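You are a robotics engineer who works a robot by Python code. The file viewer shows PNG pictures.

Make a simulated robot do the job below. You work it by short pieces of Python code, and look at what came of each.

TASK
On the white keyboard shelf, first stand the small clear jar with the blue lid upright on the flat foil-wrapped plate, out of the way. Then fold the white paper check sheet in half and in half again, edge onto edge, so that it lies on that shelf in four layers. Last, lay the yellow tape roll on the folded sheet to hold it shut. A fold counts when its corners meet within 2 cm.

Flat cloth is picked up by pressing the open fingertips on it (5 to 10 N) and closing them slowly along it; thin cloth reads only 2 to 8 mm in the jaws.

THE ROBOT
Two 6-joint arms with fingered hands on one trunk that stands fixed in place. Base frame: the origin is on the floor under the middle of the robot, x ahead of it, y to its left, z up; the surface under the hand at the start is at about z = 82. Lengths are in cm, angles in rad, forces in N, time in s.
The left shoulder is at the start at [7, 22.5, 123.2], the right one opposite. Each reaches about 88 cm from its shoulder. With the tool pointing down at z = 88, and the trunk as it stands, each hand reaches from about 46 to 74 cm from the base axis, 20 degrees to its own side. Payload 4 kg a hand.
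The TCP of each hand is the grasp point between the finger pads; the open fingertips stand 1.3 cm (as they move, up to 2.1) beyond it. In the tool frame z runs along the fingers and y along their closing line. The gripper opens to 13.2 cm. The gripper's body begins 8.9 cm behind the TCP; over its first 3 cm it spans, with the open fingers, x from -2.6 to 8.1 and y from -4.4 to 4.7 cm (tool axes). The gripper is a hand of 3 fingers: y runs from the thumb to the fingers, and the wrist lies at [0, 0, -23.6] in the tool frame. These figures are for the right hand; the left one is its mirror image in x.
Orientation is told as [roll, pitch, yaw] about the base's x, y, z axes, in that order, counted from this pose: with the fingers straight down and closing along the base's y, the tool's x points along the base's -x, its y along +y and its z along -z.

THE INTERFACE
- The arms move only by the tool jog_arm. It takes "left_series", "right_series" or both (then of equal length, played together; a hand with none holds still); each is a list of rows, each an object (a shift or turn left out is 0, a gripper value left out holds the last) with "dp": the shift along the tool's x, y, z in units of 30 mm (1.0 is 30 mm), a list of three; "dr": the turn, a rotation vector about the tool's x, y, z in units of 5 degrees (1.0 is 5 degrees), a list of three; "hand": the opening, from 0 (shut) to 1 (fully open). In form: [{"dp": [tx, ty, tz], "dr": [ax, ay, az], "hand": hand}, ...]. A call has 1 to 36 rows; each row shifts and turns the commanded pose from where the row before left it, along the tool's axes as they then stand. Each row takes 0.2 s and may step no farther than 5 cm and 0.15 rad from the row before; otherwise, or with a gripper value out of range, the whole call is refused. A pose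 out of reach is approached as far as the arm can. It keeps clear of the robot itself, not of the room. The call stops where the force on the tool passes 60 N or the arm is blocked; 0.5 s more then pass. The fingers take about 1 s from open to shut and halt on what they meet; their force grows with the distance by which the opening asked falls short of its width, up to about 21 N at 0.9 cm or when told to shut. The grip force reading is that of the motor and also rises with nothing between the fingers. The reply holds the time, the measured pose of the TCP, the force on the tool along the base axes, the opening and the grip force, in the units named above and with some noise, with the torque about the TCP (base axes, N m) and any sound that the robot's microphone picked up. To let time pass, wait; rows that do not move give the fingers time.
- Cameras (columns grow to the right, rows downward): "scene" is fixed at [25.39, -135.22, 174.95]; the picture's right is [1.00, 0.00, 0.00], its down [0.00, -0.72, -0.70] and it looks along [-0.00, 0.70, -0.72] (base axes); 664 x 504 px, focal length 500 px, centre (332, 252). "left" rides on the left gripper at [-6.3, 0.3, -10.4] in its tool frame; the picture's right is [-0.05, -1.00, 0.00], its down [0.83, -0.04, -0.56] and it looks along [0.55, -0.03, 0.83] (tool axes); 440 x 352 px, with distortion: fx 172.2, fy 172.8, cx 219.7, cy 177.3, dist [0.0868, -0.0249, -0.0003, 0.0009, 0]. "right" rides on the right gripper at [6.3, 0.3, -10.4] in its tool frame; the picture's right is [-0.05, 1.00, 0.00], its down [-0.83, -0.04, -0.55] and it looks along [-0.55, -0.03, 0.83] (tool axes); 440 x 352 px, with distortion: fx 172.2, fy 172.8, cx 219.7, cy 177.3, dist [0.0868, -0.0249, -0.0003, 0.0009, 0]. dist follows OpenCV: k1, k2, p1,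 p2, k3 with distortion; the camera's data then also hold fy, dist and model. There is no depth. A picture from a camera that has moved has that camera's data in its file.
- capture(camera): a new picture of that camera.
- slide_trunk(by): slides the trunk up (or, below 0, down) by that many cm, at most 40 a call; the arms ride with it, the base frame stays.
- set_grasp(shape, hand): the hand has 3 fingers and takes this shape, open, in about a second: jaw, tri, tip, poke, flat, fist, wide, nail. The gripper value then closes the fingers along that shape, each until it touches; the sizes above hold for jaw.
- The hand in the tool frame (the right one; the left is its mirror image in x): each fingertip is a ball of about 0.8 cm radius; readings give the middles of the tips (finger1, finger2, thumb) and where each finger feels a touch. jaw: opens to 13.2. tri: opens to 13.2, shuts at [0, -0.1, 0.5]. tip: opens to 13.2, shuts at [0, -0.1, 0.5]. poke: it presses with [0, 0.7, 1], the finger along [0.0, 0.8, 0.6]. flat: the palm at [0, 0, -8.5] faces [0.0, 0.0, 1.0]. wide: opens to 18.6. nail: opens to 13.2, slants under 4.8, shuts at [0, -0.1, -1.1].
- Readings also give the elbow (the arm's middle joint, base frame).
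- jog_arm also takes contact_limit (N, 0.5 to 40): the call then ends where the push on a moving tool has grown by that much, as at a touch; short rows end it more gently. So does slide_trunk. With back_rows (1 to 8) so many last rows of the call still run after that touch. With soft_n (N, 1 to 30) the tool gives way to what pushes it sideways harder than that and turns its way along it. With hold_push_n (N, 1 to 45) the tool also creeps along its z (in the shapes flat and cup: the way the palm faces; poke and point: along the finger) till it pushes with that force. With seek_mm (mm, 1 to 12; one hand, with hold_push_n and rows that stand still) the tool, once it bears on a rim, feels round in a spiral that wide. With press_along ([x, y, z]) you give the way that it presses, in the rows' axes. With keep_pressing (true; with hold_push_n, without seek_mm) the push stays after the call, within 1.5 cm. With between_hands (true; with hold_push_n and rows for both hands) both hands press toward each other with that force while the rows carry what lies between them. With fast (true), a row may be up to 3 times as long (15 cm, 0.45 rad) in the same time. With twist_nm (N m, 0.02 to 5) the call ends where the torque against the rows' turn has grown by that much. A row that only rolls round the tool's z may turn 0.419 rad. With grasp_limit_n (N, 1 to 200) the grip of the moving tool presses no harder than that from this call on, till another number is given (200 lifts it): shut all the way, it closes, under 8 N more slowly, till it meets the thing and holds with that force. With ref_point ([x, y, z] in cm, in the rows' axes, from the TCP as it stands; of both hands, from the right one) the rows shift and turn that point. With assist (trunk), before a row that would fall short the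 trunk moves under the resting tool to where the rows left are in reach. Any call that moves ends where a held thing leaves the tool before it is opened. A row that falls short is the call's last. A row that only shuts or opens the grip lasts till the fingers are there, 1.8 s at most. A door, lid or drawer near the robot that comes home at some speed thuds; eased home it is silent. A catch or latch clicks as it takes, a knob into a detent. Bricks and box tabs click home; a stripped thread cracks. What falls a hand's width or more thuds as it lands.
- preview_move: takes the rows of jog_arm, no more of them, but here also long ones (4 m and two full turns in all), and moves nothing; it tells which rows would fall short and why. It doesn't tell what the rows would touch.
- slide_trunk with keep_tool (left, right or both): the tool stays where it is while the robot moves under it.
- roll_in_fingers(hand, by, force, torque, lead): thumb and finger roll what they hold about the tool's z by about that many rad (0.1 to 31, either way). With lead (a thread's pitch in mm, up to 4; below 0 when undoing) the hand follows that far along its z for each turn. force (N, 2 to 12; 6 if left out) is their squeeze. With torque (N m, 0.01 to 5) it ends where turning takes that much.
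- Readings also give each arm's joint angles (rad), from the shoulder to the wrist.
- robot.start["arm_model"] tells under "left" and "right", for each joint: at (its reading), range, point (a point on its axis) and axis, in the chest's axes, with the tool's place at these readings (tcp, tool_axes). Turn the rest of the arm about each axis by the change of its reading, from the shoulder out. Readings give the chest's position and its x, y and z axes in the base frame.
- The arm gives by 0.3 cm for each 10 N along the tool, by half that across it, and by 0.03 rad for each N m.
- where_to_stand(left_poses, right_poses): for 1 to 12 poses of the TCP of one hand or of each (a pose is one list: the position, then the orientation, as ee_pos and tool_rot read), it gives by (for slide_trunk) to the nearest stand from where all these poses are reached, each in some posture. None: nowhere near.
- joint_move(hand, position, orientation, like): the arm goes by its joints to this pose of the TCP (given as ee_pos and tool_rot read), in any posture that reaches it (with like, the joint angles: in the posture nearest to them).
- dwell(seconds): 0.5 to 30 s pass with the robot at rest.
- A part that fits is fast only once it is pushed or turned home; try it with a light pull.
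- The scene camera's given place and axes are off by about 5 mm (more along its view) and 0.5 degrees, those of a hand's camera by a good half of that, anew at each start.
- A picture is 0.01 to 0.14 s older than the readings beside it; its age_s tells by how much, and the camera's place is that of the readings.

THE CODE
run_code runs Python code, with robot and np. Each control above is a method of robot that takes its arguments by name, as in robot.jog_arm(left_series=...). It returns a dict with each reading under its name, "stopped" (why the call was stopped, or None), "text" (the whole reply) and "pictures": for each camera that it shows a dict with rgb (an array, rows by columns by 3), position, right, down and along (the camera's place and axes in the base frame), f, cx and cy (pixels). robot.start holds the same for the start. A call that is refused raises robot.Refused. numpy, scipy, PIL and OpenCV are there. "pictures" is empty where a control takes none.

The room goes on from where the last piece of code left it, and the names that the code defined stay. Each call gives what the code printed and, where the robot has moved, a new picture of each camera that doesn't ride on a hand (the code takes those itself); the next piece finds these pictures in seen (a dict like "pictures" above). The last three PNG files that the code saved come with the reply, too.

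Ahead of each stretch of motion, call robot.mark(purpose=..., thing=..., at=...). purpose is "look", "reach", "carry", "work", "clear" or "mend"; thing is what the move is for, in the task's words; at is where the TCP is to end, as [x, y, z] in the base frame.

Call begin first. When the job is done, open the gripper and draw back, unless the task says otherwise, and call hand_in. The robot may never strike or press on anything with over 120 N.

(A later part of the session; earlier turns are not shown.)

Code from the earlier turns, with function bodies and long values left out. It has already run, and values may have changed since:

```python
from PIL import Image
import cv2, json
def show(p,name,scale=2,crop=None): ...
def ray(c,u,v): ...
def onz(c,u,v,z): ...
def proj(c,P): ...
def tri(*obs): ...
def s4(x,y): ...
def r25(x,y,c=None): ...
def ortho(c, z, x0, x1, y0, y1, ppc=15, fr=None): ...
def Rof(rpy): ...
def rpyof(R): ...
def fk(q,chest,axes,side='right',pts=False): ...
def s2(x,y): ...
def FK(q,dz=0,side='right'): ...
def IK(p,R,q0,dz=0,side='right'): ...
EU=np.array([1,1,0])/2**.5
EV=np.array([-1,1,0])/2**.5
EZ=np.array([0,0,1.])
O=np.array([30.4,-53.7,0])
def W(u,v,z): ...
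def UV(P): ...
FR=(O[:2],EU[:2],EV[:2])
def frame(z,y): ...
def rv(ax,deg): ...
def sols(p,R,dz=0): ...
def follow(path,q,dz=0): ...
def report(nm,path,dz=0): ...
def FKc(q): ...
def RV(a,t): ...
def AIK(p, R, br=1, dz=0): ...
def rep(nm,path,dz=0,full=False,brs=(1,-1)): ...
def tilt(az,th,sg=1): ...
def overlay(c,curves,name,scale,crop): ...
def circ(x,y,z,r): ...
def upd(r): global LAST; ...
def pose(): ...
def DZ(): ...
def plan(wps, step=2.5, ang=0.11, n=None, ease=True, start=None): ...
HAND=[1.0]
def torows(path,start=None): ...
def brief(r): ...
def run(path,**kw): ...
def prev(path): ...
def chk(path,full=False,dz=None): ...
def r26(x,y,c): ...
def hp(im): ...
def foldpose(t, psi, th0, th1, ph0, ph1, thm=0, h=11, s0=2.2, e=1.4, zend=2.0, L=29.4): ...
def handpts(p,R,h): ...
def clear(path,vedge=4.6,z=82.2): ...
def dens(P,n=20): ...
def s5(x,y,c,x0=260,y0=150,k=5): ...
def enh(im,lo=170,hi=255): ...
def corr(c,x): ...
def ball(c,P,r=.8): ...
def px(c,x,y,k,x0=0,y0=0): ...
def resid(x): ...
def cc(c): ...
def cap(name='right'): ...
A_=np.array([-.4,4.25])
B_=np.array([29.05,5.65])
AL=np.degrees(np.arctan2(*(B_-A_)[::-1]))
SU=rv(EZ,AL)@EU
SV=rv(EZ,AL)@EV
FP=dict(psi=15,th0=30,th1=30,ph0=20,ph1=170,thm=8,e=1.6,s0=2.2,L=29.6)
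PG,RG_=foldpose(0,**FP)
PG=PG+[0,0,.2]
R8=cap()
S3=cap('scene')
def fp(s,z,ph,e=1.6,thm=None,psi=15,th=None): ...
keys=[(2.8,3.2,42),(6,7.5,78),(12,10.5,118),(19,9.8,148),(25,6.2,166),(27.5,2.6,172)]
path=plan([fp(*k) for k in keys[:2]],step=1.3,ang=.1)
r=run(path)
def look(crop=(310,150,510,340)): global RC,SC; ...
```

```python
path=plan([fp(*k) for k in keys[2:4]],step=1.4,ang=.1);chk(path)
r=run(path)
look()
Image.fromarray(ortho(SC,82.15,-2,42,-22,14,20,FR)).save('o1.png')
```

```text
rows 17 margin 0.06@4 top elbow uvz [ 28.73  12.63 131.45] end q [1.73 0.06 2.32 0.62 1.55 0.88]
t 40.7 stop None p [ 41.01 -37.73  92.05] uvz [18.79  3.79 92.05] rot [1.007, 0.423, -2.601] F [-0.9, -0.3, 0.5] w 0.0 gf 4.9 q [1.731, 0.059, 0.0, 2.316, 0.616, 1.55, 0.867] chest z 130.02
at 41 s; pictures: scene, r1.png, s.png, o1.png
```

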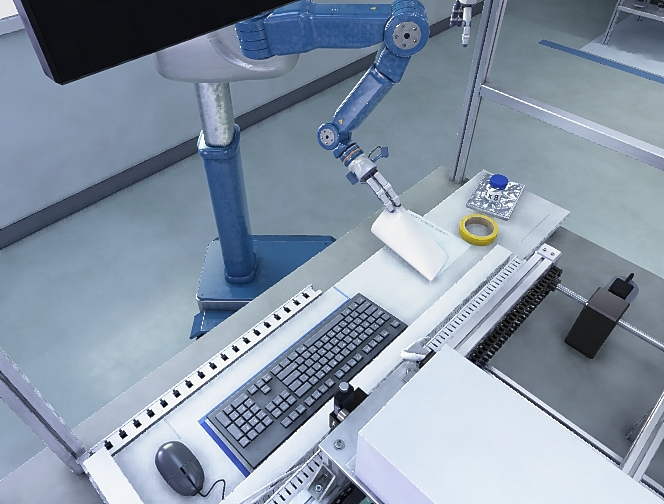

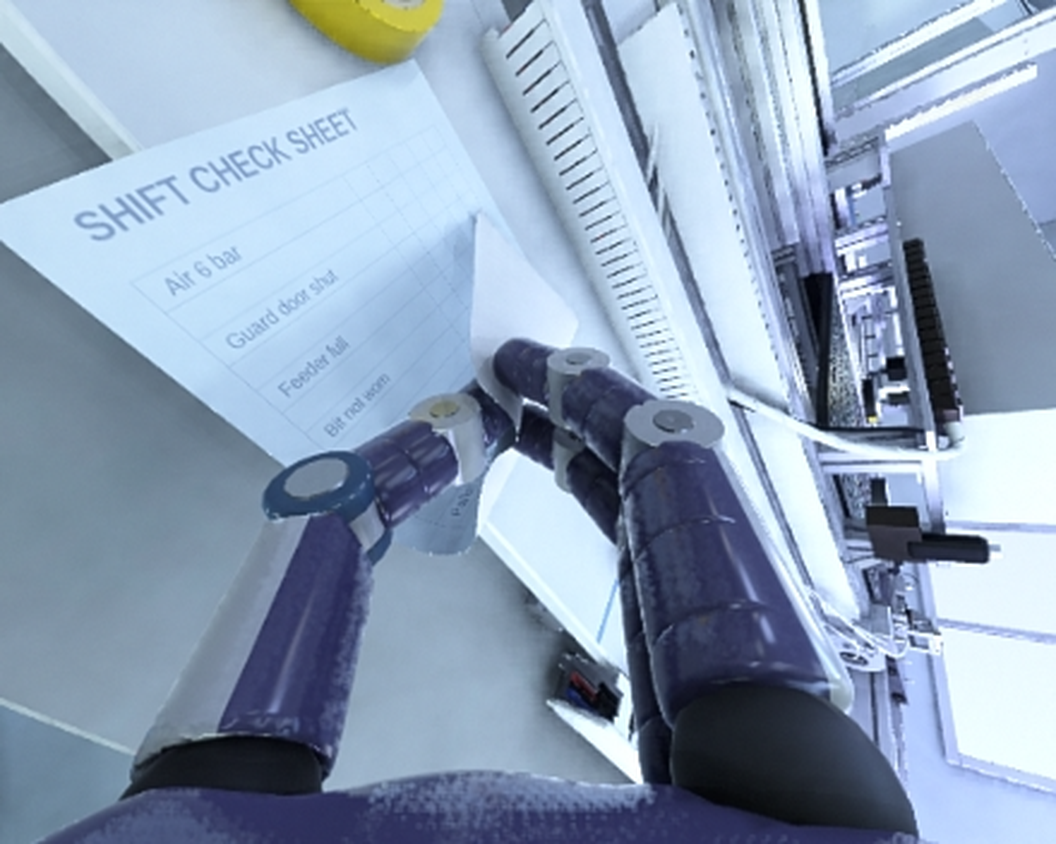

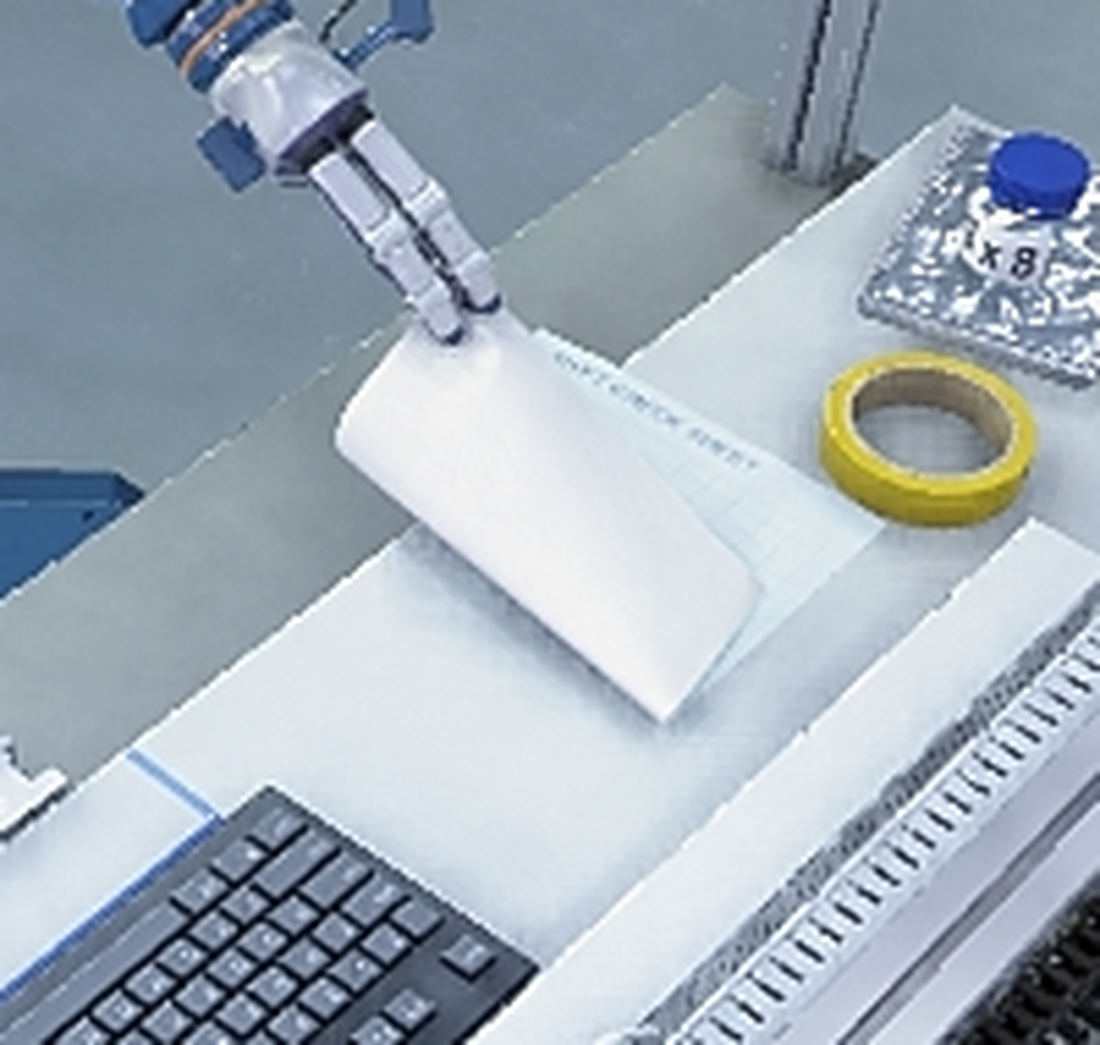

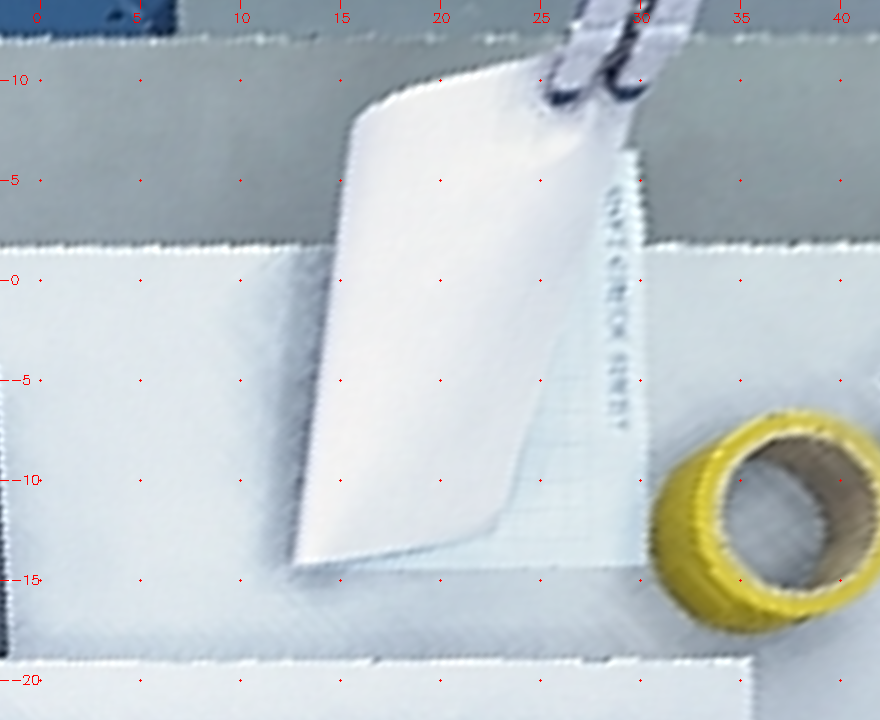

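```python
def sp(x,y,c=None,crop=(310,150),k=5.5): return px(c or SC,x,y,k,*crop)
def hpx(x,y,c=None,k=2.4): return px(c or RC,x,y,k)
P,e=tri(sp(762,590),hpx(478,208));print('D',UV(P),e)
P,e=tri(sp(886,521),hpx(413,60));print('C',UV(P),e)
print('B',UV(onz(*sp(541,327),82.15)))
A_=np.array([.2,6.0]);AL=1.0;SU=rv(EZ,AL)@EU;SV=rv(EZ,AL)@EV
print(UV(W(*A_,82)+29.6*SU))
path=plan([fp(24,7,164,th=-20,thm=0),fp(26.8,3.8,172,th=-23,thm=0)],step=1.2,ang=.08);chk(path)
r=run(path)
look()
Image.fromarray(ortho(SC,82.15,5,42,-22,14,24,FR)).save('o1.png')
```

```text
D [ 22.85 -12.55  81.99] [0.18, 0.18]
C [ 30.5  -14.08  82.11] [0.02, 0.02]
B [29.85  6.49 82.15]
[29.8   6.52 82.  ]
rows 11 margin 0.02@8 top elbow uvz [ 29.49  13.31 131.36] end q [ 1.6  -0.38  1.86  1.26  1.22  0.33]
t 44.0 stop None p [ 45.88 -30.76  86.23] uvz [27.17  5.28 86.23] rot [1.145, 0.033, -2.586] F [0.2, -0.2, -0.4] w 0.0 gf 5.2 q [1.606, -0.387, 0.0, 1.857, 1.274, 1.208, 0.325] chest z 130.02
at 44 s; pictures: scene, r1.png, s.png, o1.png
```

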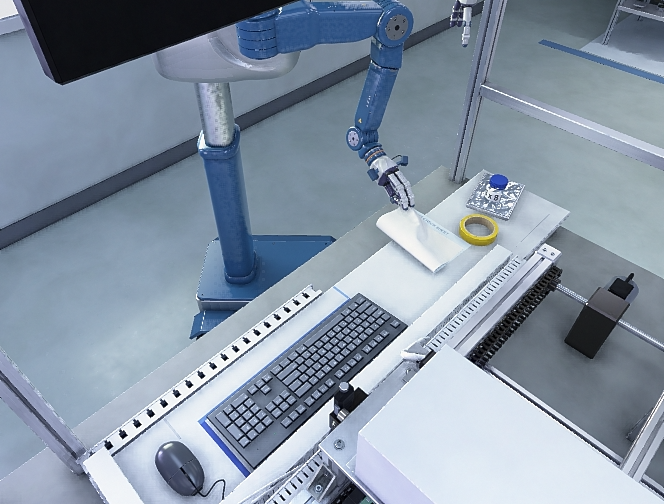

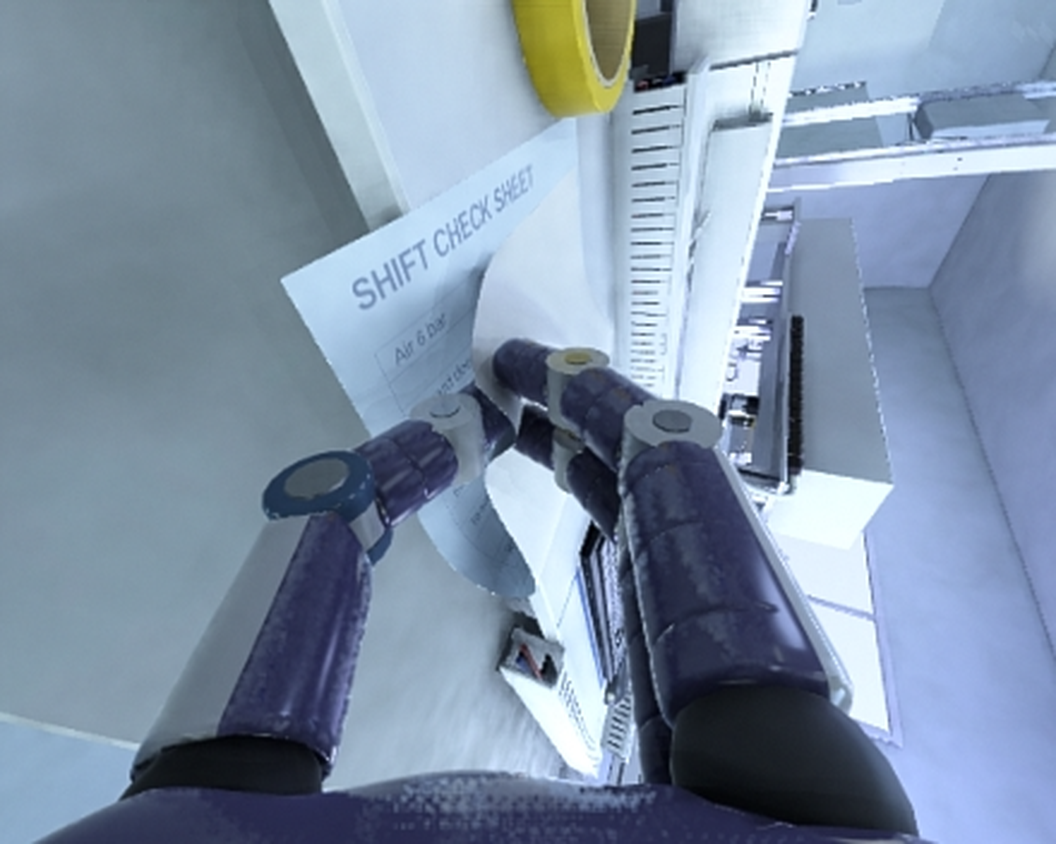

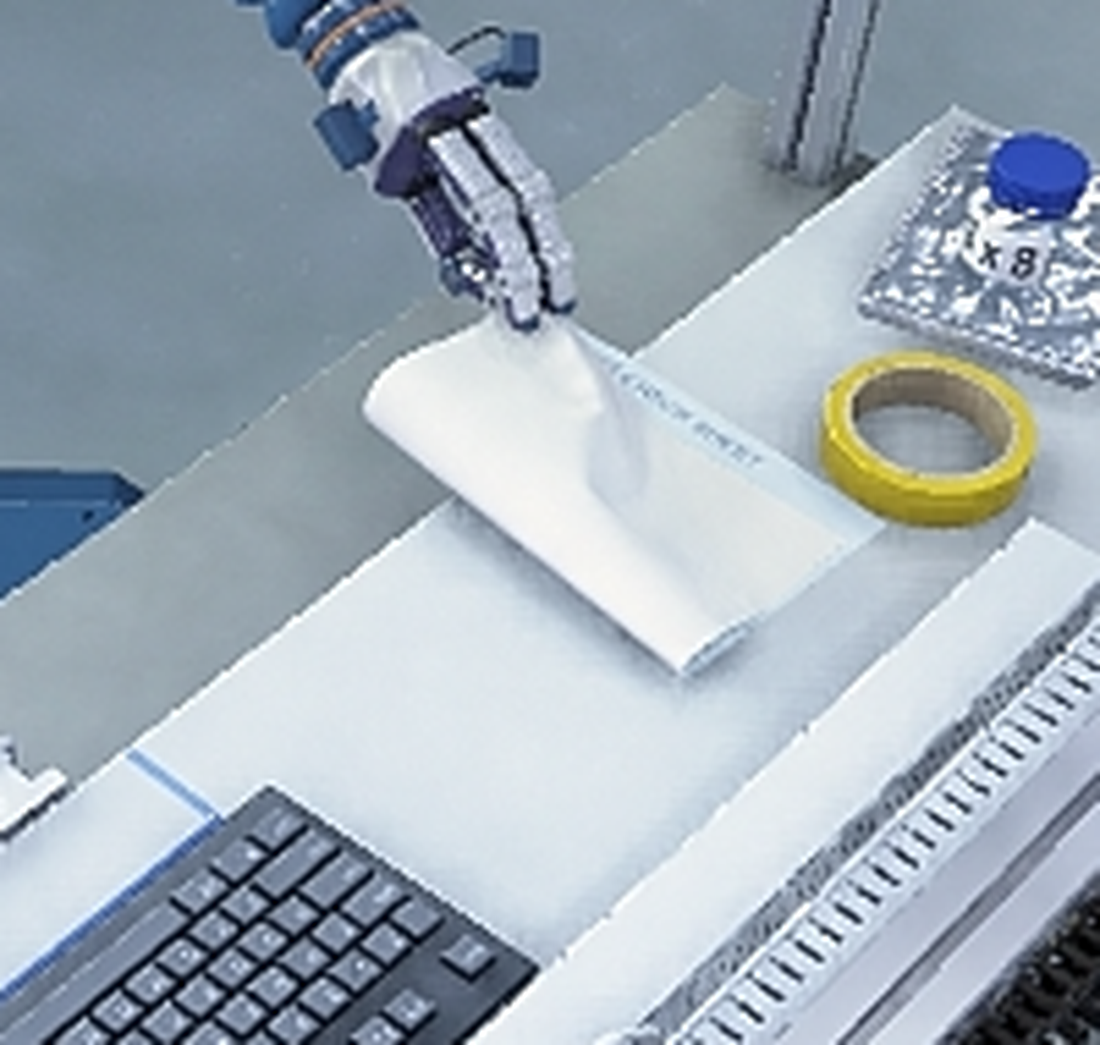

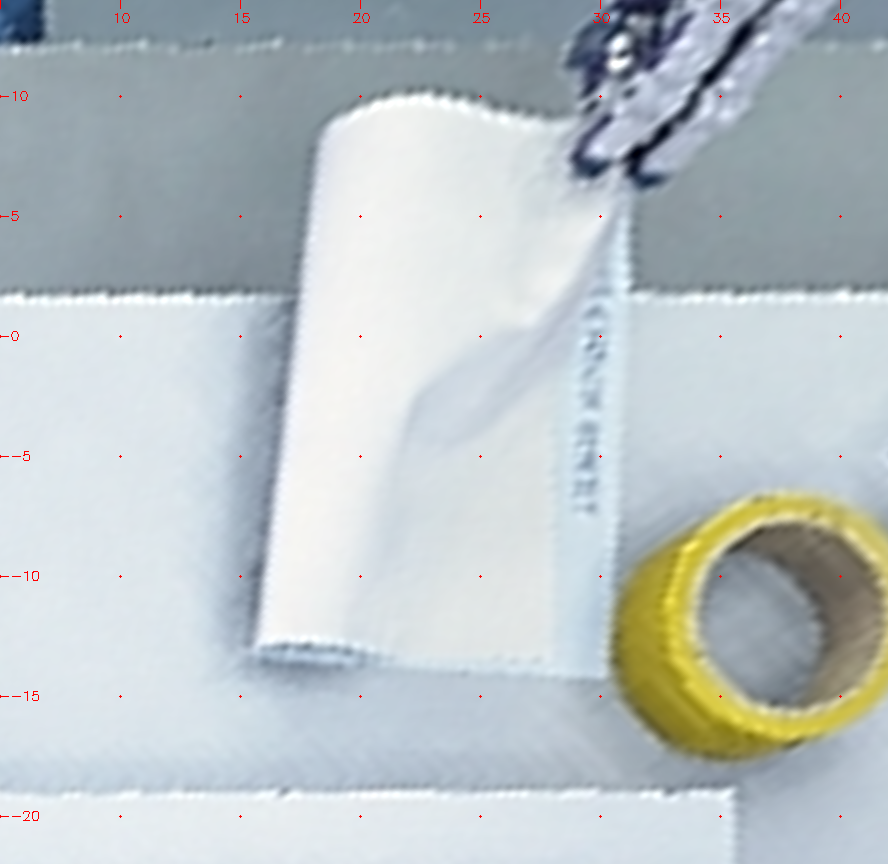

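```python
print('B',UV(onz(*hpx(281,278),82.15)),'C',UV(onz(*hpx(576,118),82.15)),'D',UV(onz(*hpx(575,163),82.25)))
Image.fromarray(ortho(RC,82.15,10,42,-20,12,28,FR)).save('o2.png')
p,R=pose();pin=p+.6*R[:,2];print('pinch',UV(pin),UV(O+R[:,2]))
for dzp in (0,1.5):
 for yaw in (0,4,8):
  for pit in (0,6,12):
    R2_=rv(EZ,yaw)@rv(EU,pit)@R;P=pin+2.9*EU+.3*EV+dzp*EZ-.6*R2_[:,2]
    print(dzp,yaw,pit,AIK(P,R2_,1,DZ())[:2])
```

```text
B [32.    6.93 82.15] C [ 30.25 -13.71  82.15] D [ 28.46 -12.76  82.25]
pinch [27.05  4.74 85.98] [-0.19 -0.89 -0.41]
0 0 0 (array([ 1.62, -0.44,  1.79,  1.35,  1.17,  0.25]), np.float64(-0.038621514419908076))
0 0 6 (array([ 1.69, -0.44,  1.85,  1.33,  1.03,  0.23]), np.float64(-0.03665919376820509))
0 0 12 (array([ 1.76, -0.42,  1.89,  1.31,  0.9 ,  0.2 ]), np.float64(-0.02002710597549201))
0 4 0 (array([ 1.61, -0.43,  1.83,  1.26,  1.2 ,  0.29]), np.float64(-0.025807954038804204))
0 4 6 (array([ 1.69, -0.43,  1.89,  1.23,  1.07,  0.27]), np.float64(-0.024334284025026853))
0 4 12 (array([ 1.76, -0.41,  1.93,  1.2 ,  0.94,  0.25]), np.float64(-0.008187028858256729))
0 8 0 (array([ 1.6 , -0.41,  1.87,  1.16,  1.24,  0.33]), np.float64(-0.006470219321563164))
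0 8 6 (array([ 1.68, -0.41,  1.92,  1.13,  1.11,  0.31]), np.float64(-0.005419239615569504))
0 8 12 (array([ 1.75, -0.39,  1.97,  1.09,  0.98,  0.29]), np.float64(0.010055735868610305))
1.5 0 0 (array([ 1.67, -0.47,  1.84,  1.37,  1.14,  0.25]), np.float64(-0.06550575880976722))
1.5 0 6 (array([ 1.74, -0.46,  1.89,  1.35,  1.  ,  0.23]), np.float64(-0.06319238293542018))
1.5 0 12 (array([ 1.81, -0.45,  1.93,  1.32,  0.88,  0.2 ]), np.float64(-0.044918162583303445))
1.5 4 0 (array([ 1.66, -0.45,  1.88,  1.27,  1.17,  0.3 ]), np.float64(-0.0530298367219737))
1.5 4 6 (array([ 1.74, -0.45,  1.93,  1.24,  1.04,  0.28]), np.float64(-0.05126235260400813))
1.5 4 12 (array([ 1.81, -0.43,  1.97,  1.21,  0.91,  0.26]), np.float64(-0.033458171407113435))
1.5 8 0 (array([ 1.65, -0.43,  1.92,  1.17,  1.22,  0.34]), np.float64(-0.033490156171881114))
1.5 8 6 (array([ 1.73, -0.43,  1.97,  1.14,  1.08,  0.33]), np.float64(-0.03220667718176162))
1.5 8 12 (array([ 1.8 , -0.42,  2.01,  1.1 ,  0.95,  0.3 ]), np.float64(-0.01509511144089315))
at 44 s; pictures: o2.png
```

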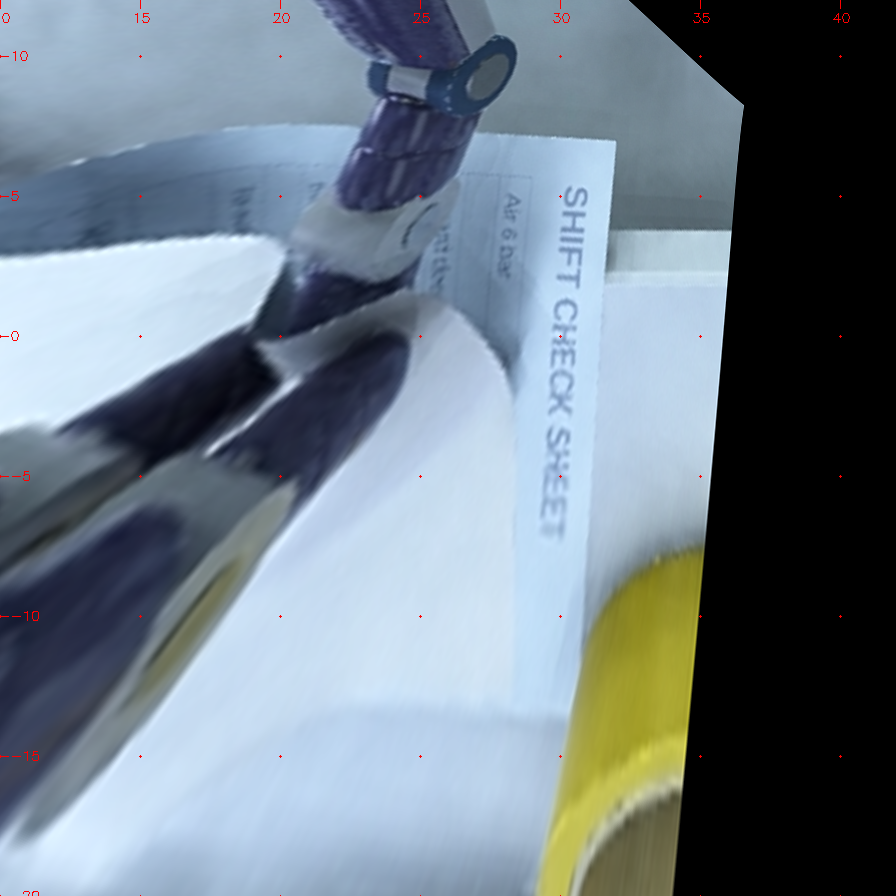

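```python
for uu in (30,31.5):
 for yaw in (5,10,15):
  print(uu,yaw,[ (pit,round(AIK(W(uu,5.5,85.6)-.6*(rv(EZ,yaw)@rv(EU,pit)@R)[:,2],rv(EZ,yaw)@rv(EU,pit)@R,1,DZ())[1],3)) for pit in (0,10,15,20,25,30)])
```

```text
30 5 [(0, np.float64(-0.031)), (10, np.float64(-0.023)), (15, np.float64(-0.004)), (20, np.float64(0.027)), (25, np.float64(0.068)), (30, np.float64(0.117))]
30 10 [(0, np.float64(-0.005)), (10, np.float64(0.002)), (15, np.float64(0.021)), (20, np.float64(0.05)), (25, np.float64(0.089)), (30, np.float64(0.136))]
30 15 [(0, np.float64(0.033)), (10, np.float64(0.039)), (15, np.float64(0.056)), (20, np.float64(0.083)), (25, np.float64(0.12)), (30, np.float64(0.163))]
31.5 5 [(0, np.float64(-0.053)), (10, np.float64(-0.048)), (15, np.float64(-0.03)), (20, np.float64(-0.001)), (25, np.float64(0.038)), (30, np.float64(0.085))]
31.5 10 [(0, np.float64(-0.03)), (10, np.float64(-0.026)), (15, np.float64(-0.009)), (20, np.float64(0.018)), (25, np.float64(0.056)), (30, np.float64(0.101))]
31.5 15 [(0, np.float64(0.003)), (10, np.float64(0.006)), (15, np.float64(0.022)), (20, np.float64(0.047)), (25, np.float64(0.082)), (30, np.float64(0.124))]
at 44 s; pictures: none, as the robot has not moved
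```

```python
Rn=rv(EZ,2)@rv(EU,20)@R;Pn=W(30.0,4.0,85.9)-.6*Rn[:,2]
robot.mark(purpose='work',thing='white paper check sheet',at=Pn.tolist())
path=plan([(Pn,Rn)],step=.6,ang=.06);chk(path);print(len(path))
r=run(path)
look()
Image.fromarray(np.hstack([ortho(SC,82.15,12,38,-20,12,24,FR),ortho(RC,82.15,12,38,-20,12,24,FR)])).save('o1.png')
```

```text
rows 8 margin 0.02@1 top elbow uvz [ 36.12  22.8  134.45] end q [ 1.84 -0.33  1.93  1.2   0.77  0.14]
8
t 46.0 stop None p [ 48.44 -29.12  86.29] uvz [30.14  4.62 86.29] rot [0.806, -0.044, -2.551] F [0.8, 0.0, -0.2] w 0.0 gf 5.6 q [1.834, -0.339, 0.0, 1.93, 1.199, 0.766, 0.147] chest z 130.02
at 46 s; pictures: scene, r1.png, s.png, o1.png
```

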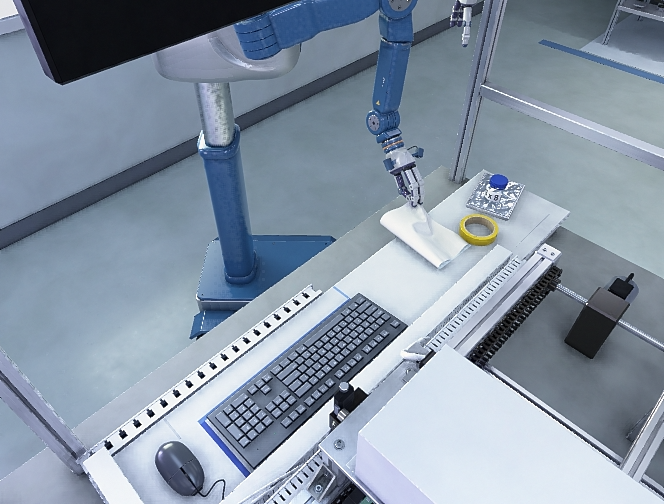

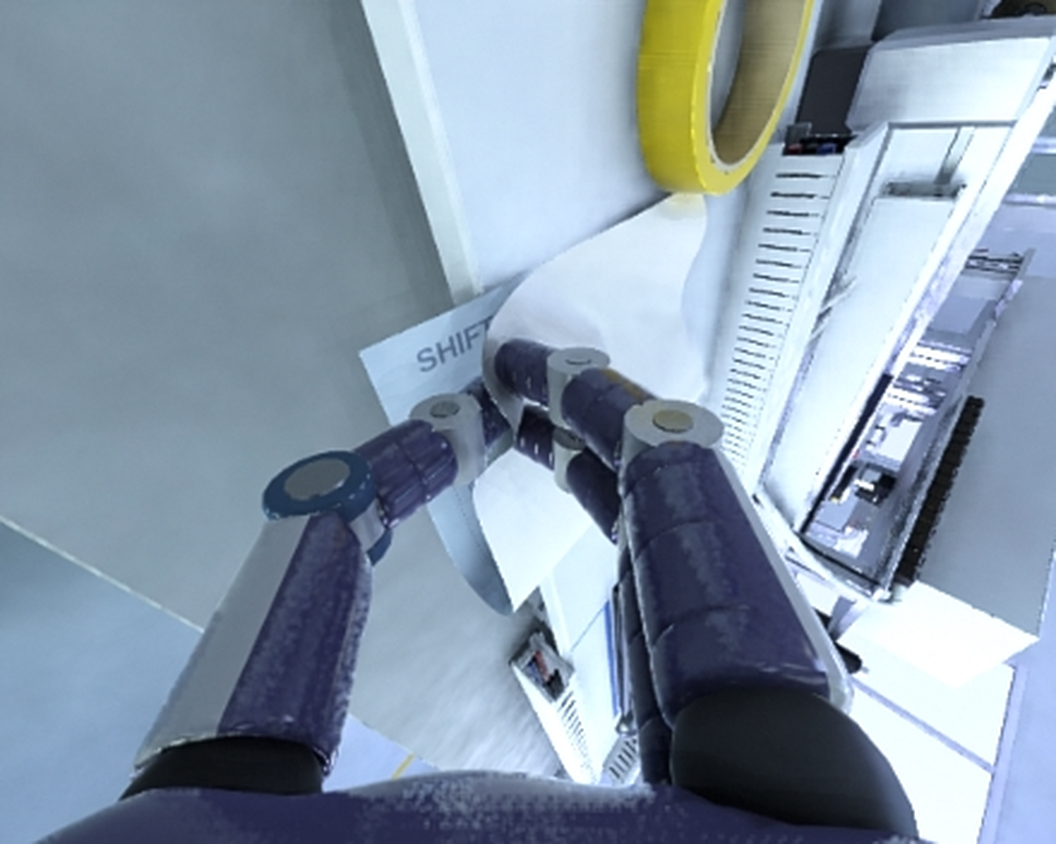

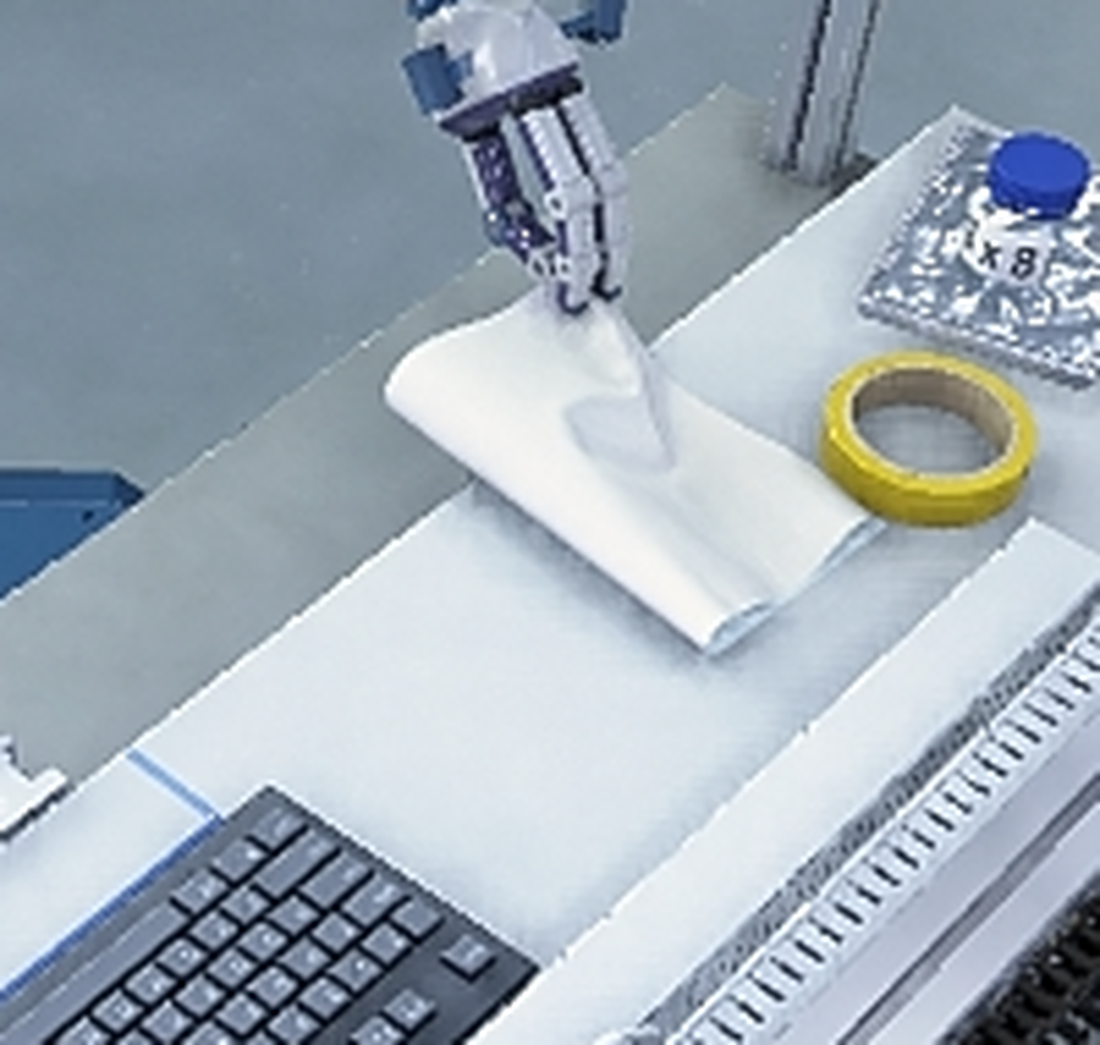

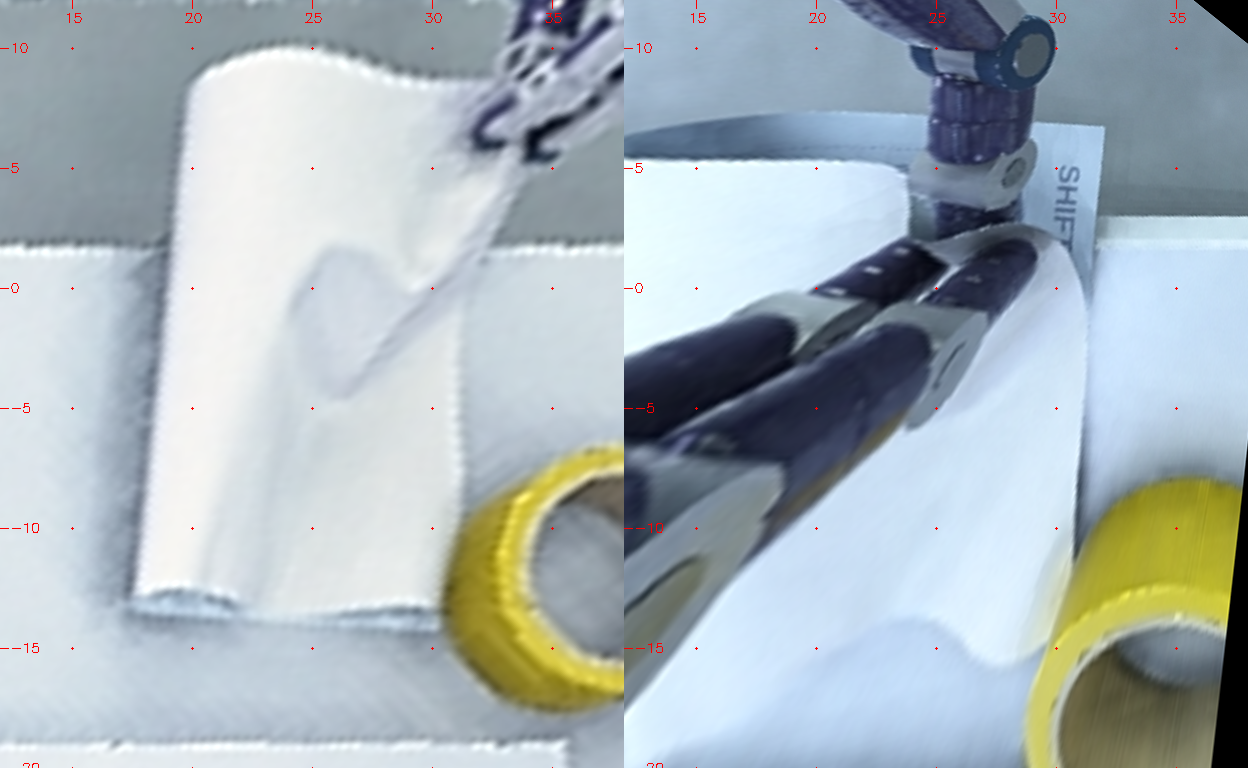

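```python
p,R=pose()
P1=W(29.9,4.9,84.8)-.6*R[:,2]
path=plan([(P1,R)],step=.6)
robot.mark(purpose='work',thing='white paper check sheet',at=P1.tolist())
r=run(path)
P2=P1+3.6*EV+.5*EZ-.8*EU
robot.mark(purpose='clear',thing='white paper check sheet',at=P2.tolist())
HAND[0]=.13
path=[(P1,R,.13)]+plan([(P2,rv(EU,6)@R)],step=.8,start=(P1,R));chk(path)
r=run(path)
look()
Image.fromarray(np.hstack([ortho(SC,82.15,12,38,-20,12,24,FR),ortho(RC,82.15,12,38,-20,12,24,FR)])).save('o1.png')
```

```text
t 47.1 stop None p [ 47.96 -28.85  85.15] uvz [29.99  5.15 85.15] rot [0.808, -0.042, -2.55] F [0.6, 1.0, 0.0] w 0.0 gf 5.1 q [1.799, -0.344, 0.0, 1.915, 1.194, 0.782, 0.166] chest z 130.02
rows 7 margin -0.04@6 top elbow uvz [ 37.41  26.17 135.22] end q [ 1.87 -0.44  2.02  1.19  0.63  0.25]
t 48.4 stop None p [ 45.97 -27.53  85.49] uvz [29.51  7.5  85.49] rot [0.744, -0.062, -2.549] F [-0.2, 0.2, 0.3] w 1.7 gf 0.0 q [1.847, -0.408, 0.0, 1.977, 1.213, 0.691, 0.199] chest z 130.02
at 49 s; pictures: scene, r1.png, s.png, o1.png
```

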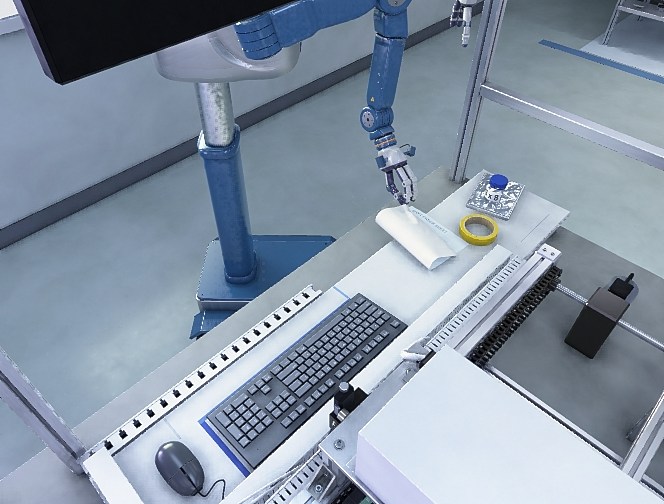

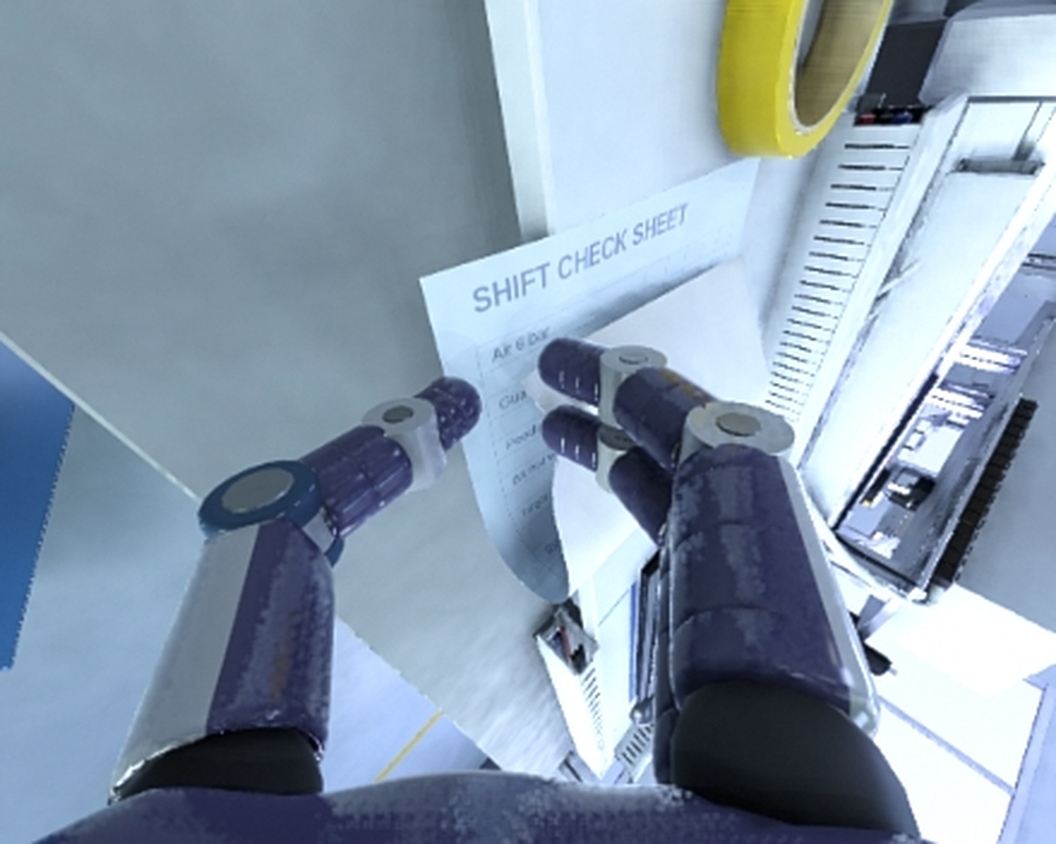

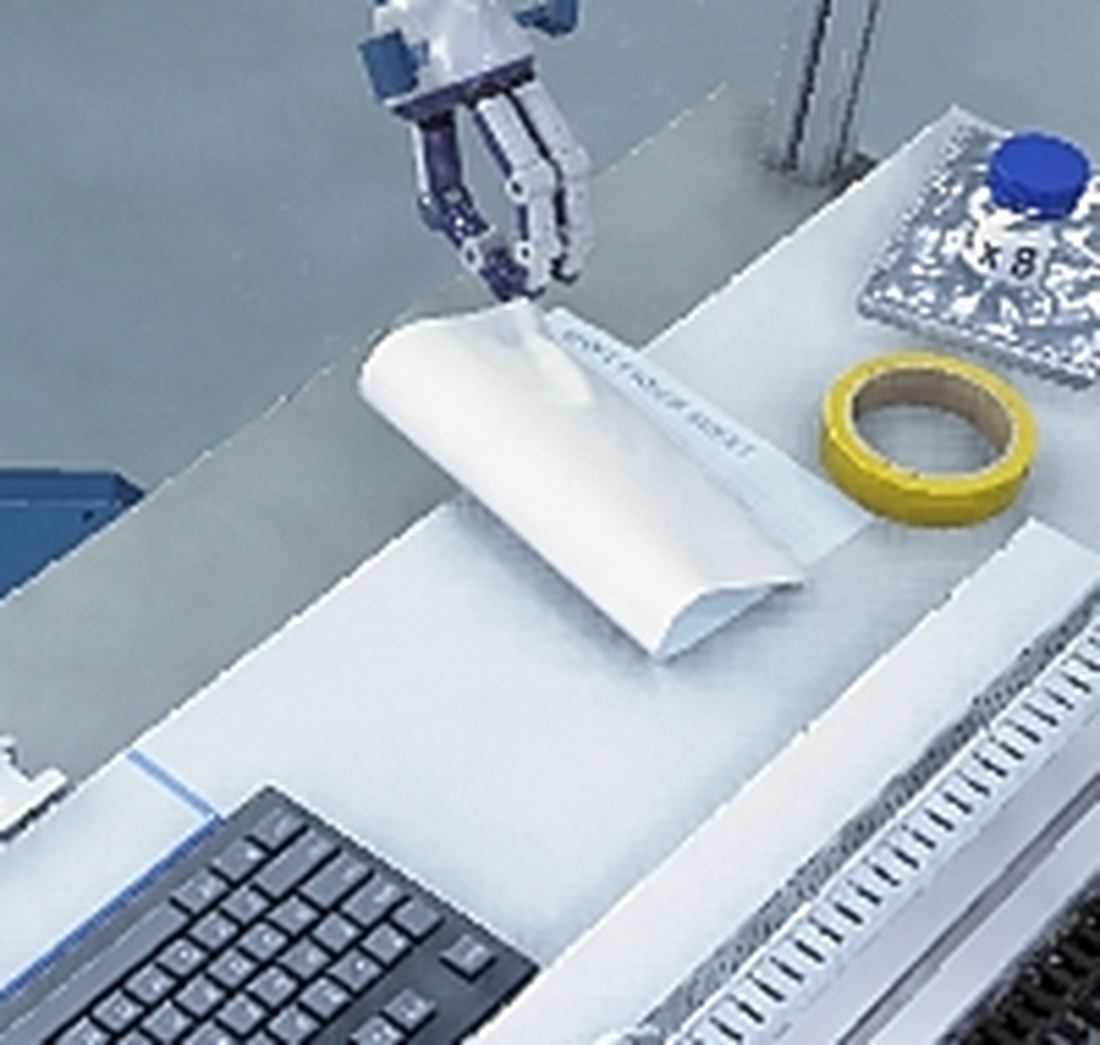

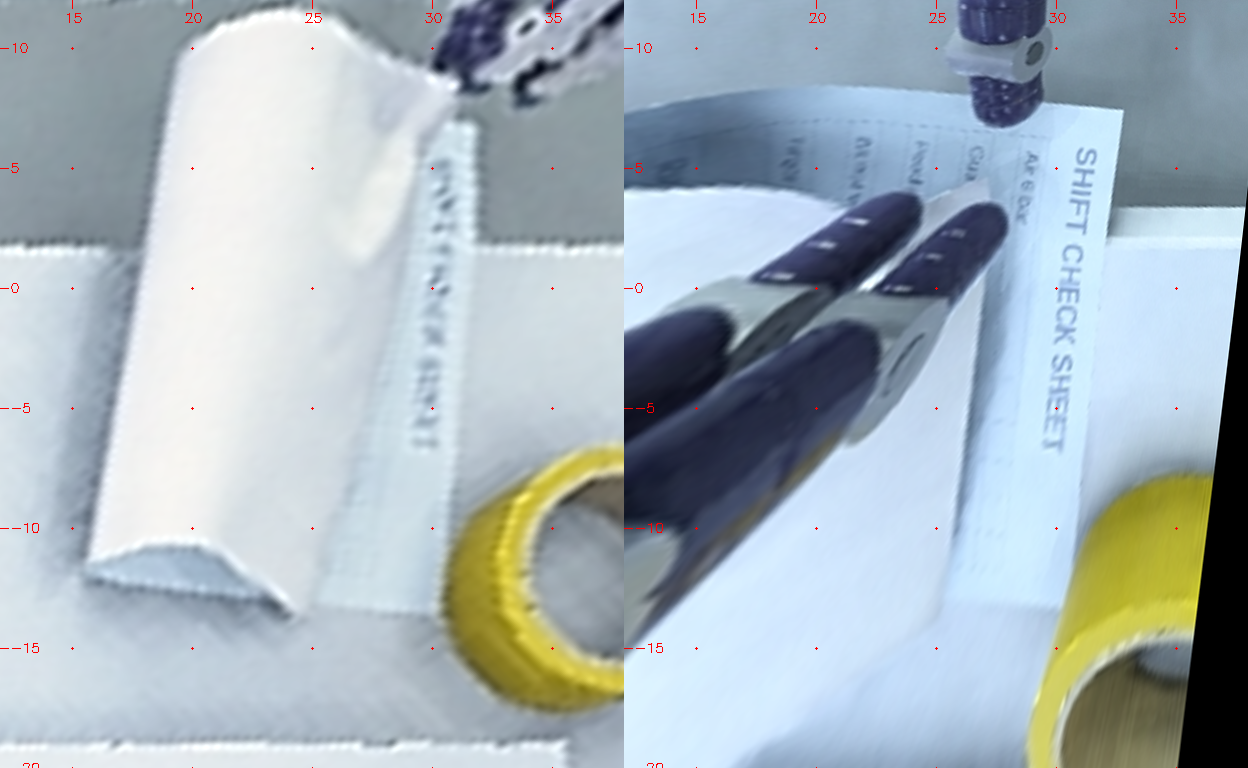

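```python
SC2=cap('scene');print(np.abs(SC2['rgb'].astype(int)-SC['rgb']).mean())
def orthoP(c,o,e1,e2,x0,x1,y0,y1,ppc=30):
    U,V=np.meshgrid(np.arange(x0,x1,1/ppc),np.arange(y1,y0,-1/ppc))
    P=o+U[...,None]*e1+V[...,None]*e2
    q=proj(c,P.reshape(-1,3)).reshape(U.shape+(2,)).astype(np.float32)
    im=cv2.remap(np.ascontiguousarray(c['rgb']),q[...,0],q[...,1],cv2.INTER_CUBIC)
    for x in range(int(np.ceil(x0)),int(x1)+1):
        for y in range(int(np.ceil(y0)),int(y1)+1):
            cv2.circle(im,(int((x-x0)*ppc),int((y1-y)*ppc)),2 if x%5==0 and y%5==0 else 1,(255,0,0),-1)
        if x%5==0: cv2.putText(im,str(x),(int((x-x0)*ppc)-8,14),0,.5,(255,0,0),1)
    return im
Bc=onz(*hpx(419,277),82.15);Cc=onz(*hpx(759,160),82.15);print(UV(Bc),UV(Cc),UV(onz(*sp(551,311),82.15)))
Cc=W(30.1,-13.5,82.15)
sv=(W(32.1,7.2,82.15)-Cc);sv/=np.linalg.norm(sv);su=np.cross(sv,EZ)
a=orthoP(SC2,Cc,su,EZ,-20,3,-2,8,45);b=orthoP(RC,Cc+21*sv,su,EZ,-20,3,-2,8,45)
Image.fromarray(np.vstack([a,b])).save('o1.png')
show(SC2,'s.png',11,(365,195,475,280))
```

```text
0.793401781730095
[32.83  7.41 82.15] [ 30.12 -13.25  82.15] [31.2   6.92 82.15]
at 49 s; pictures: o1.png, s.png
```

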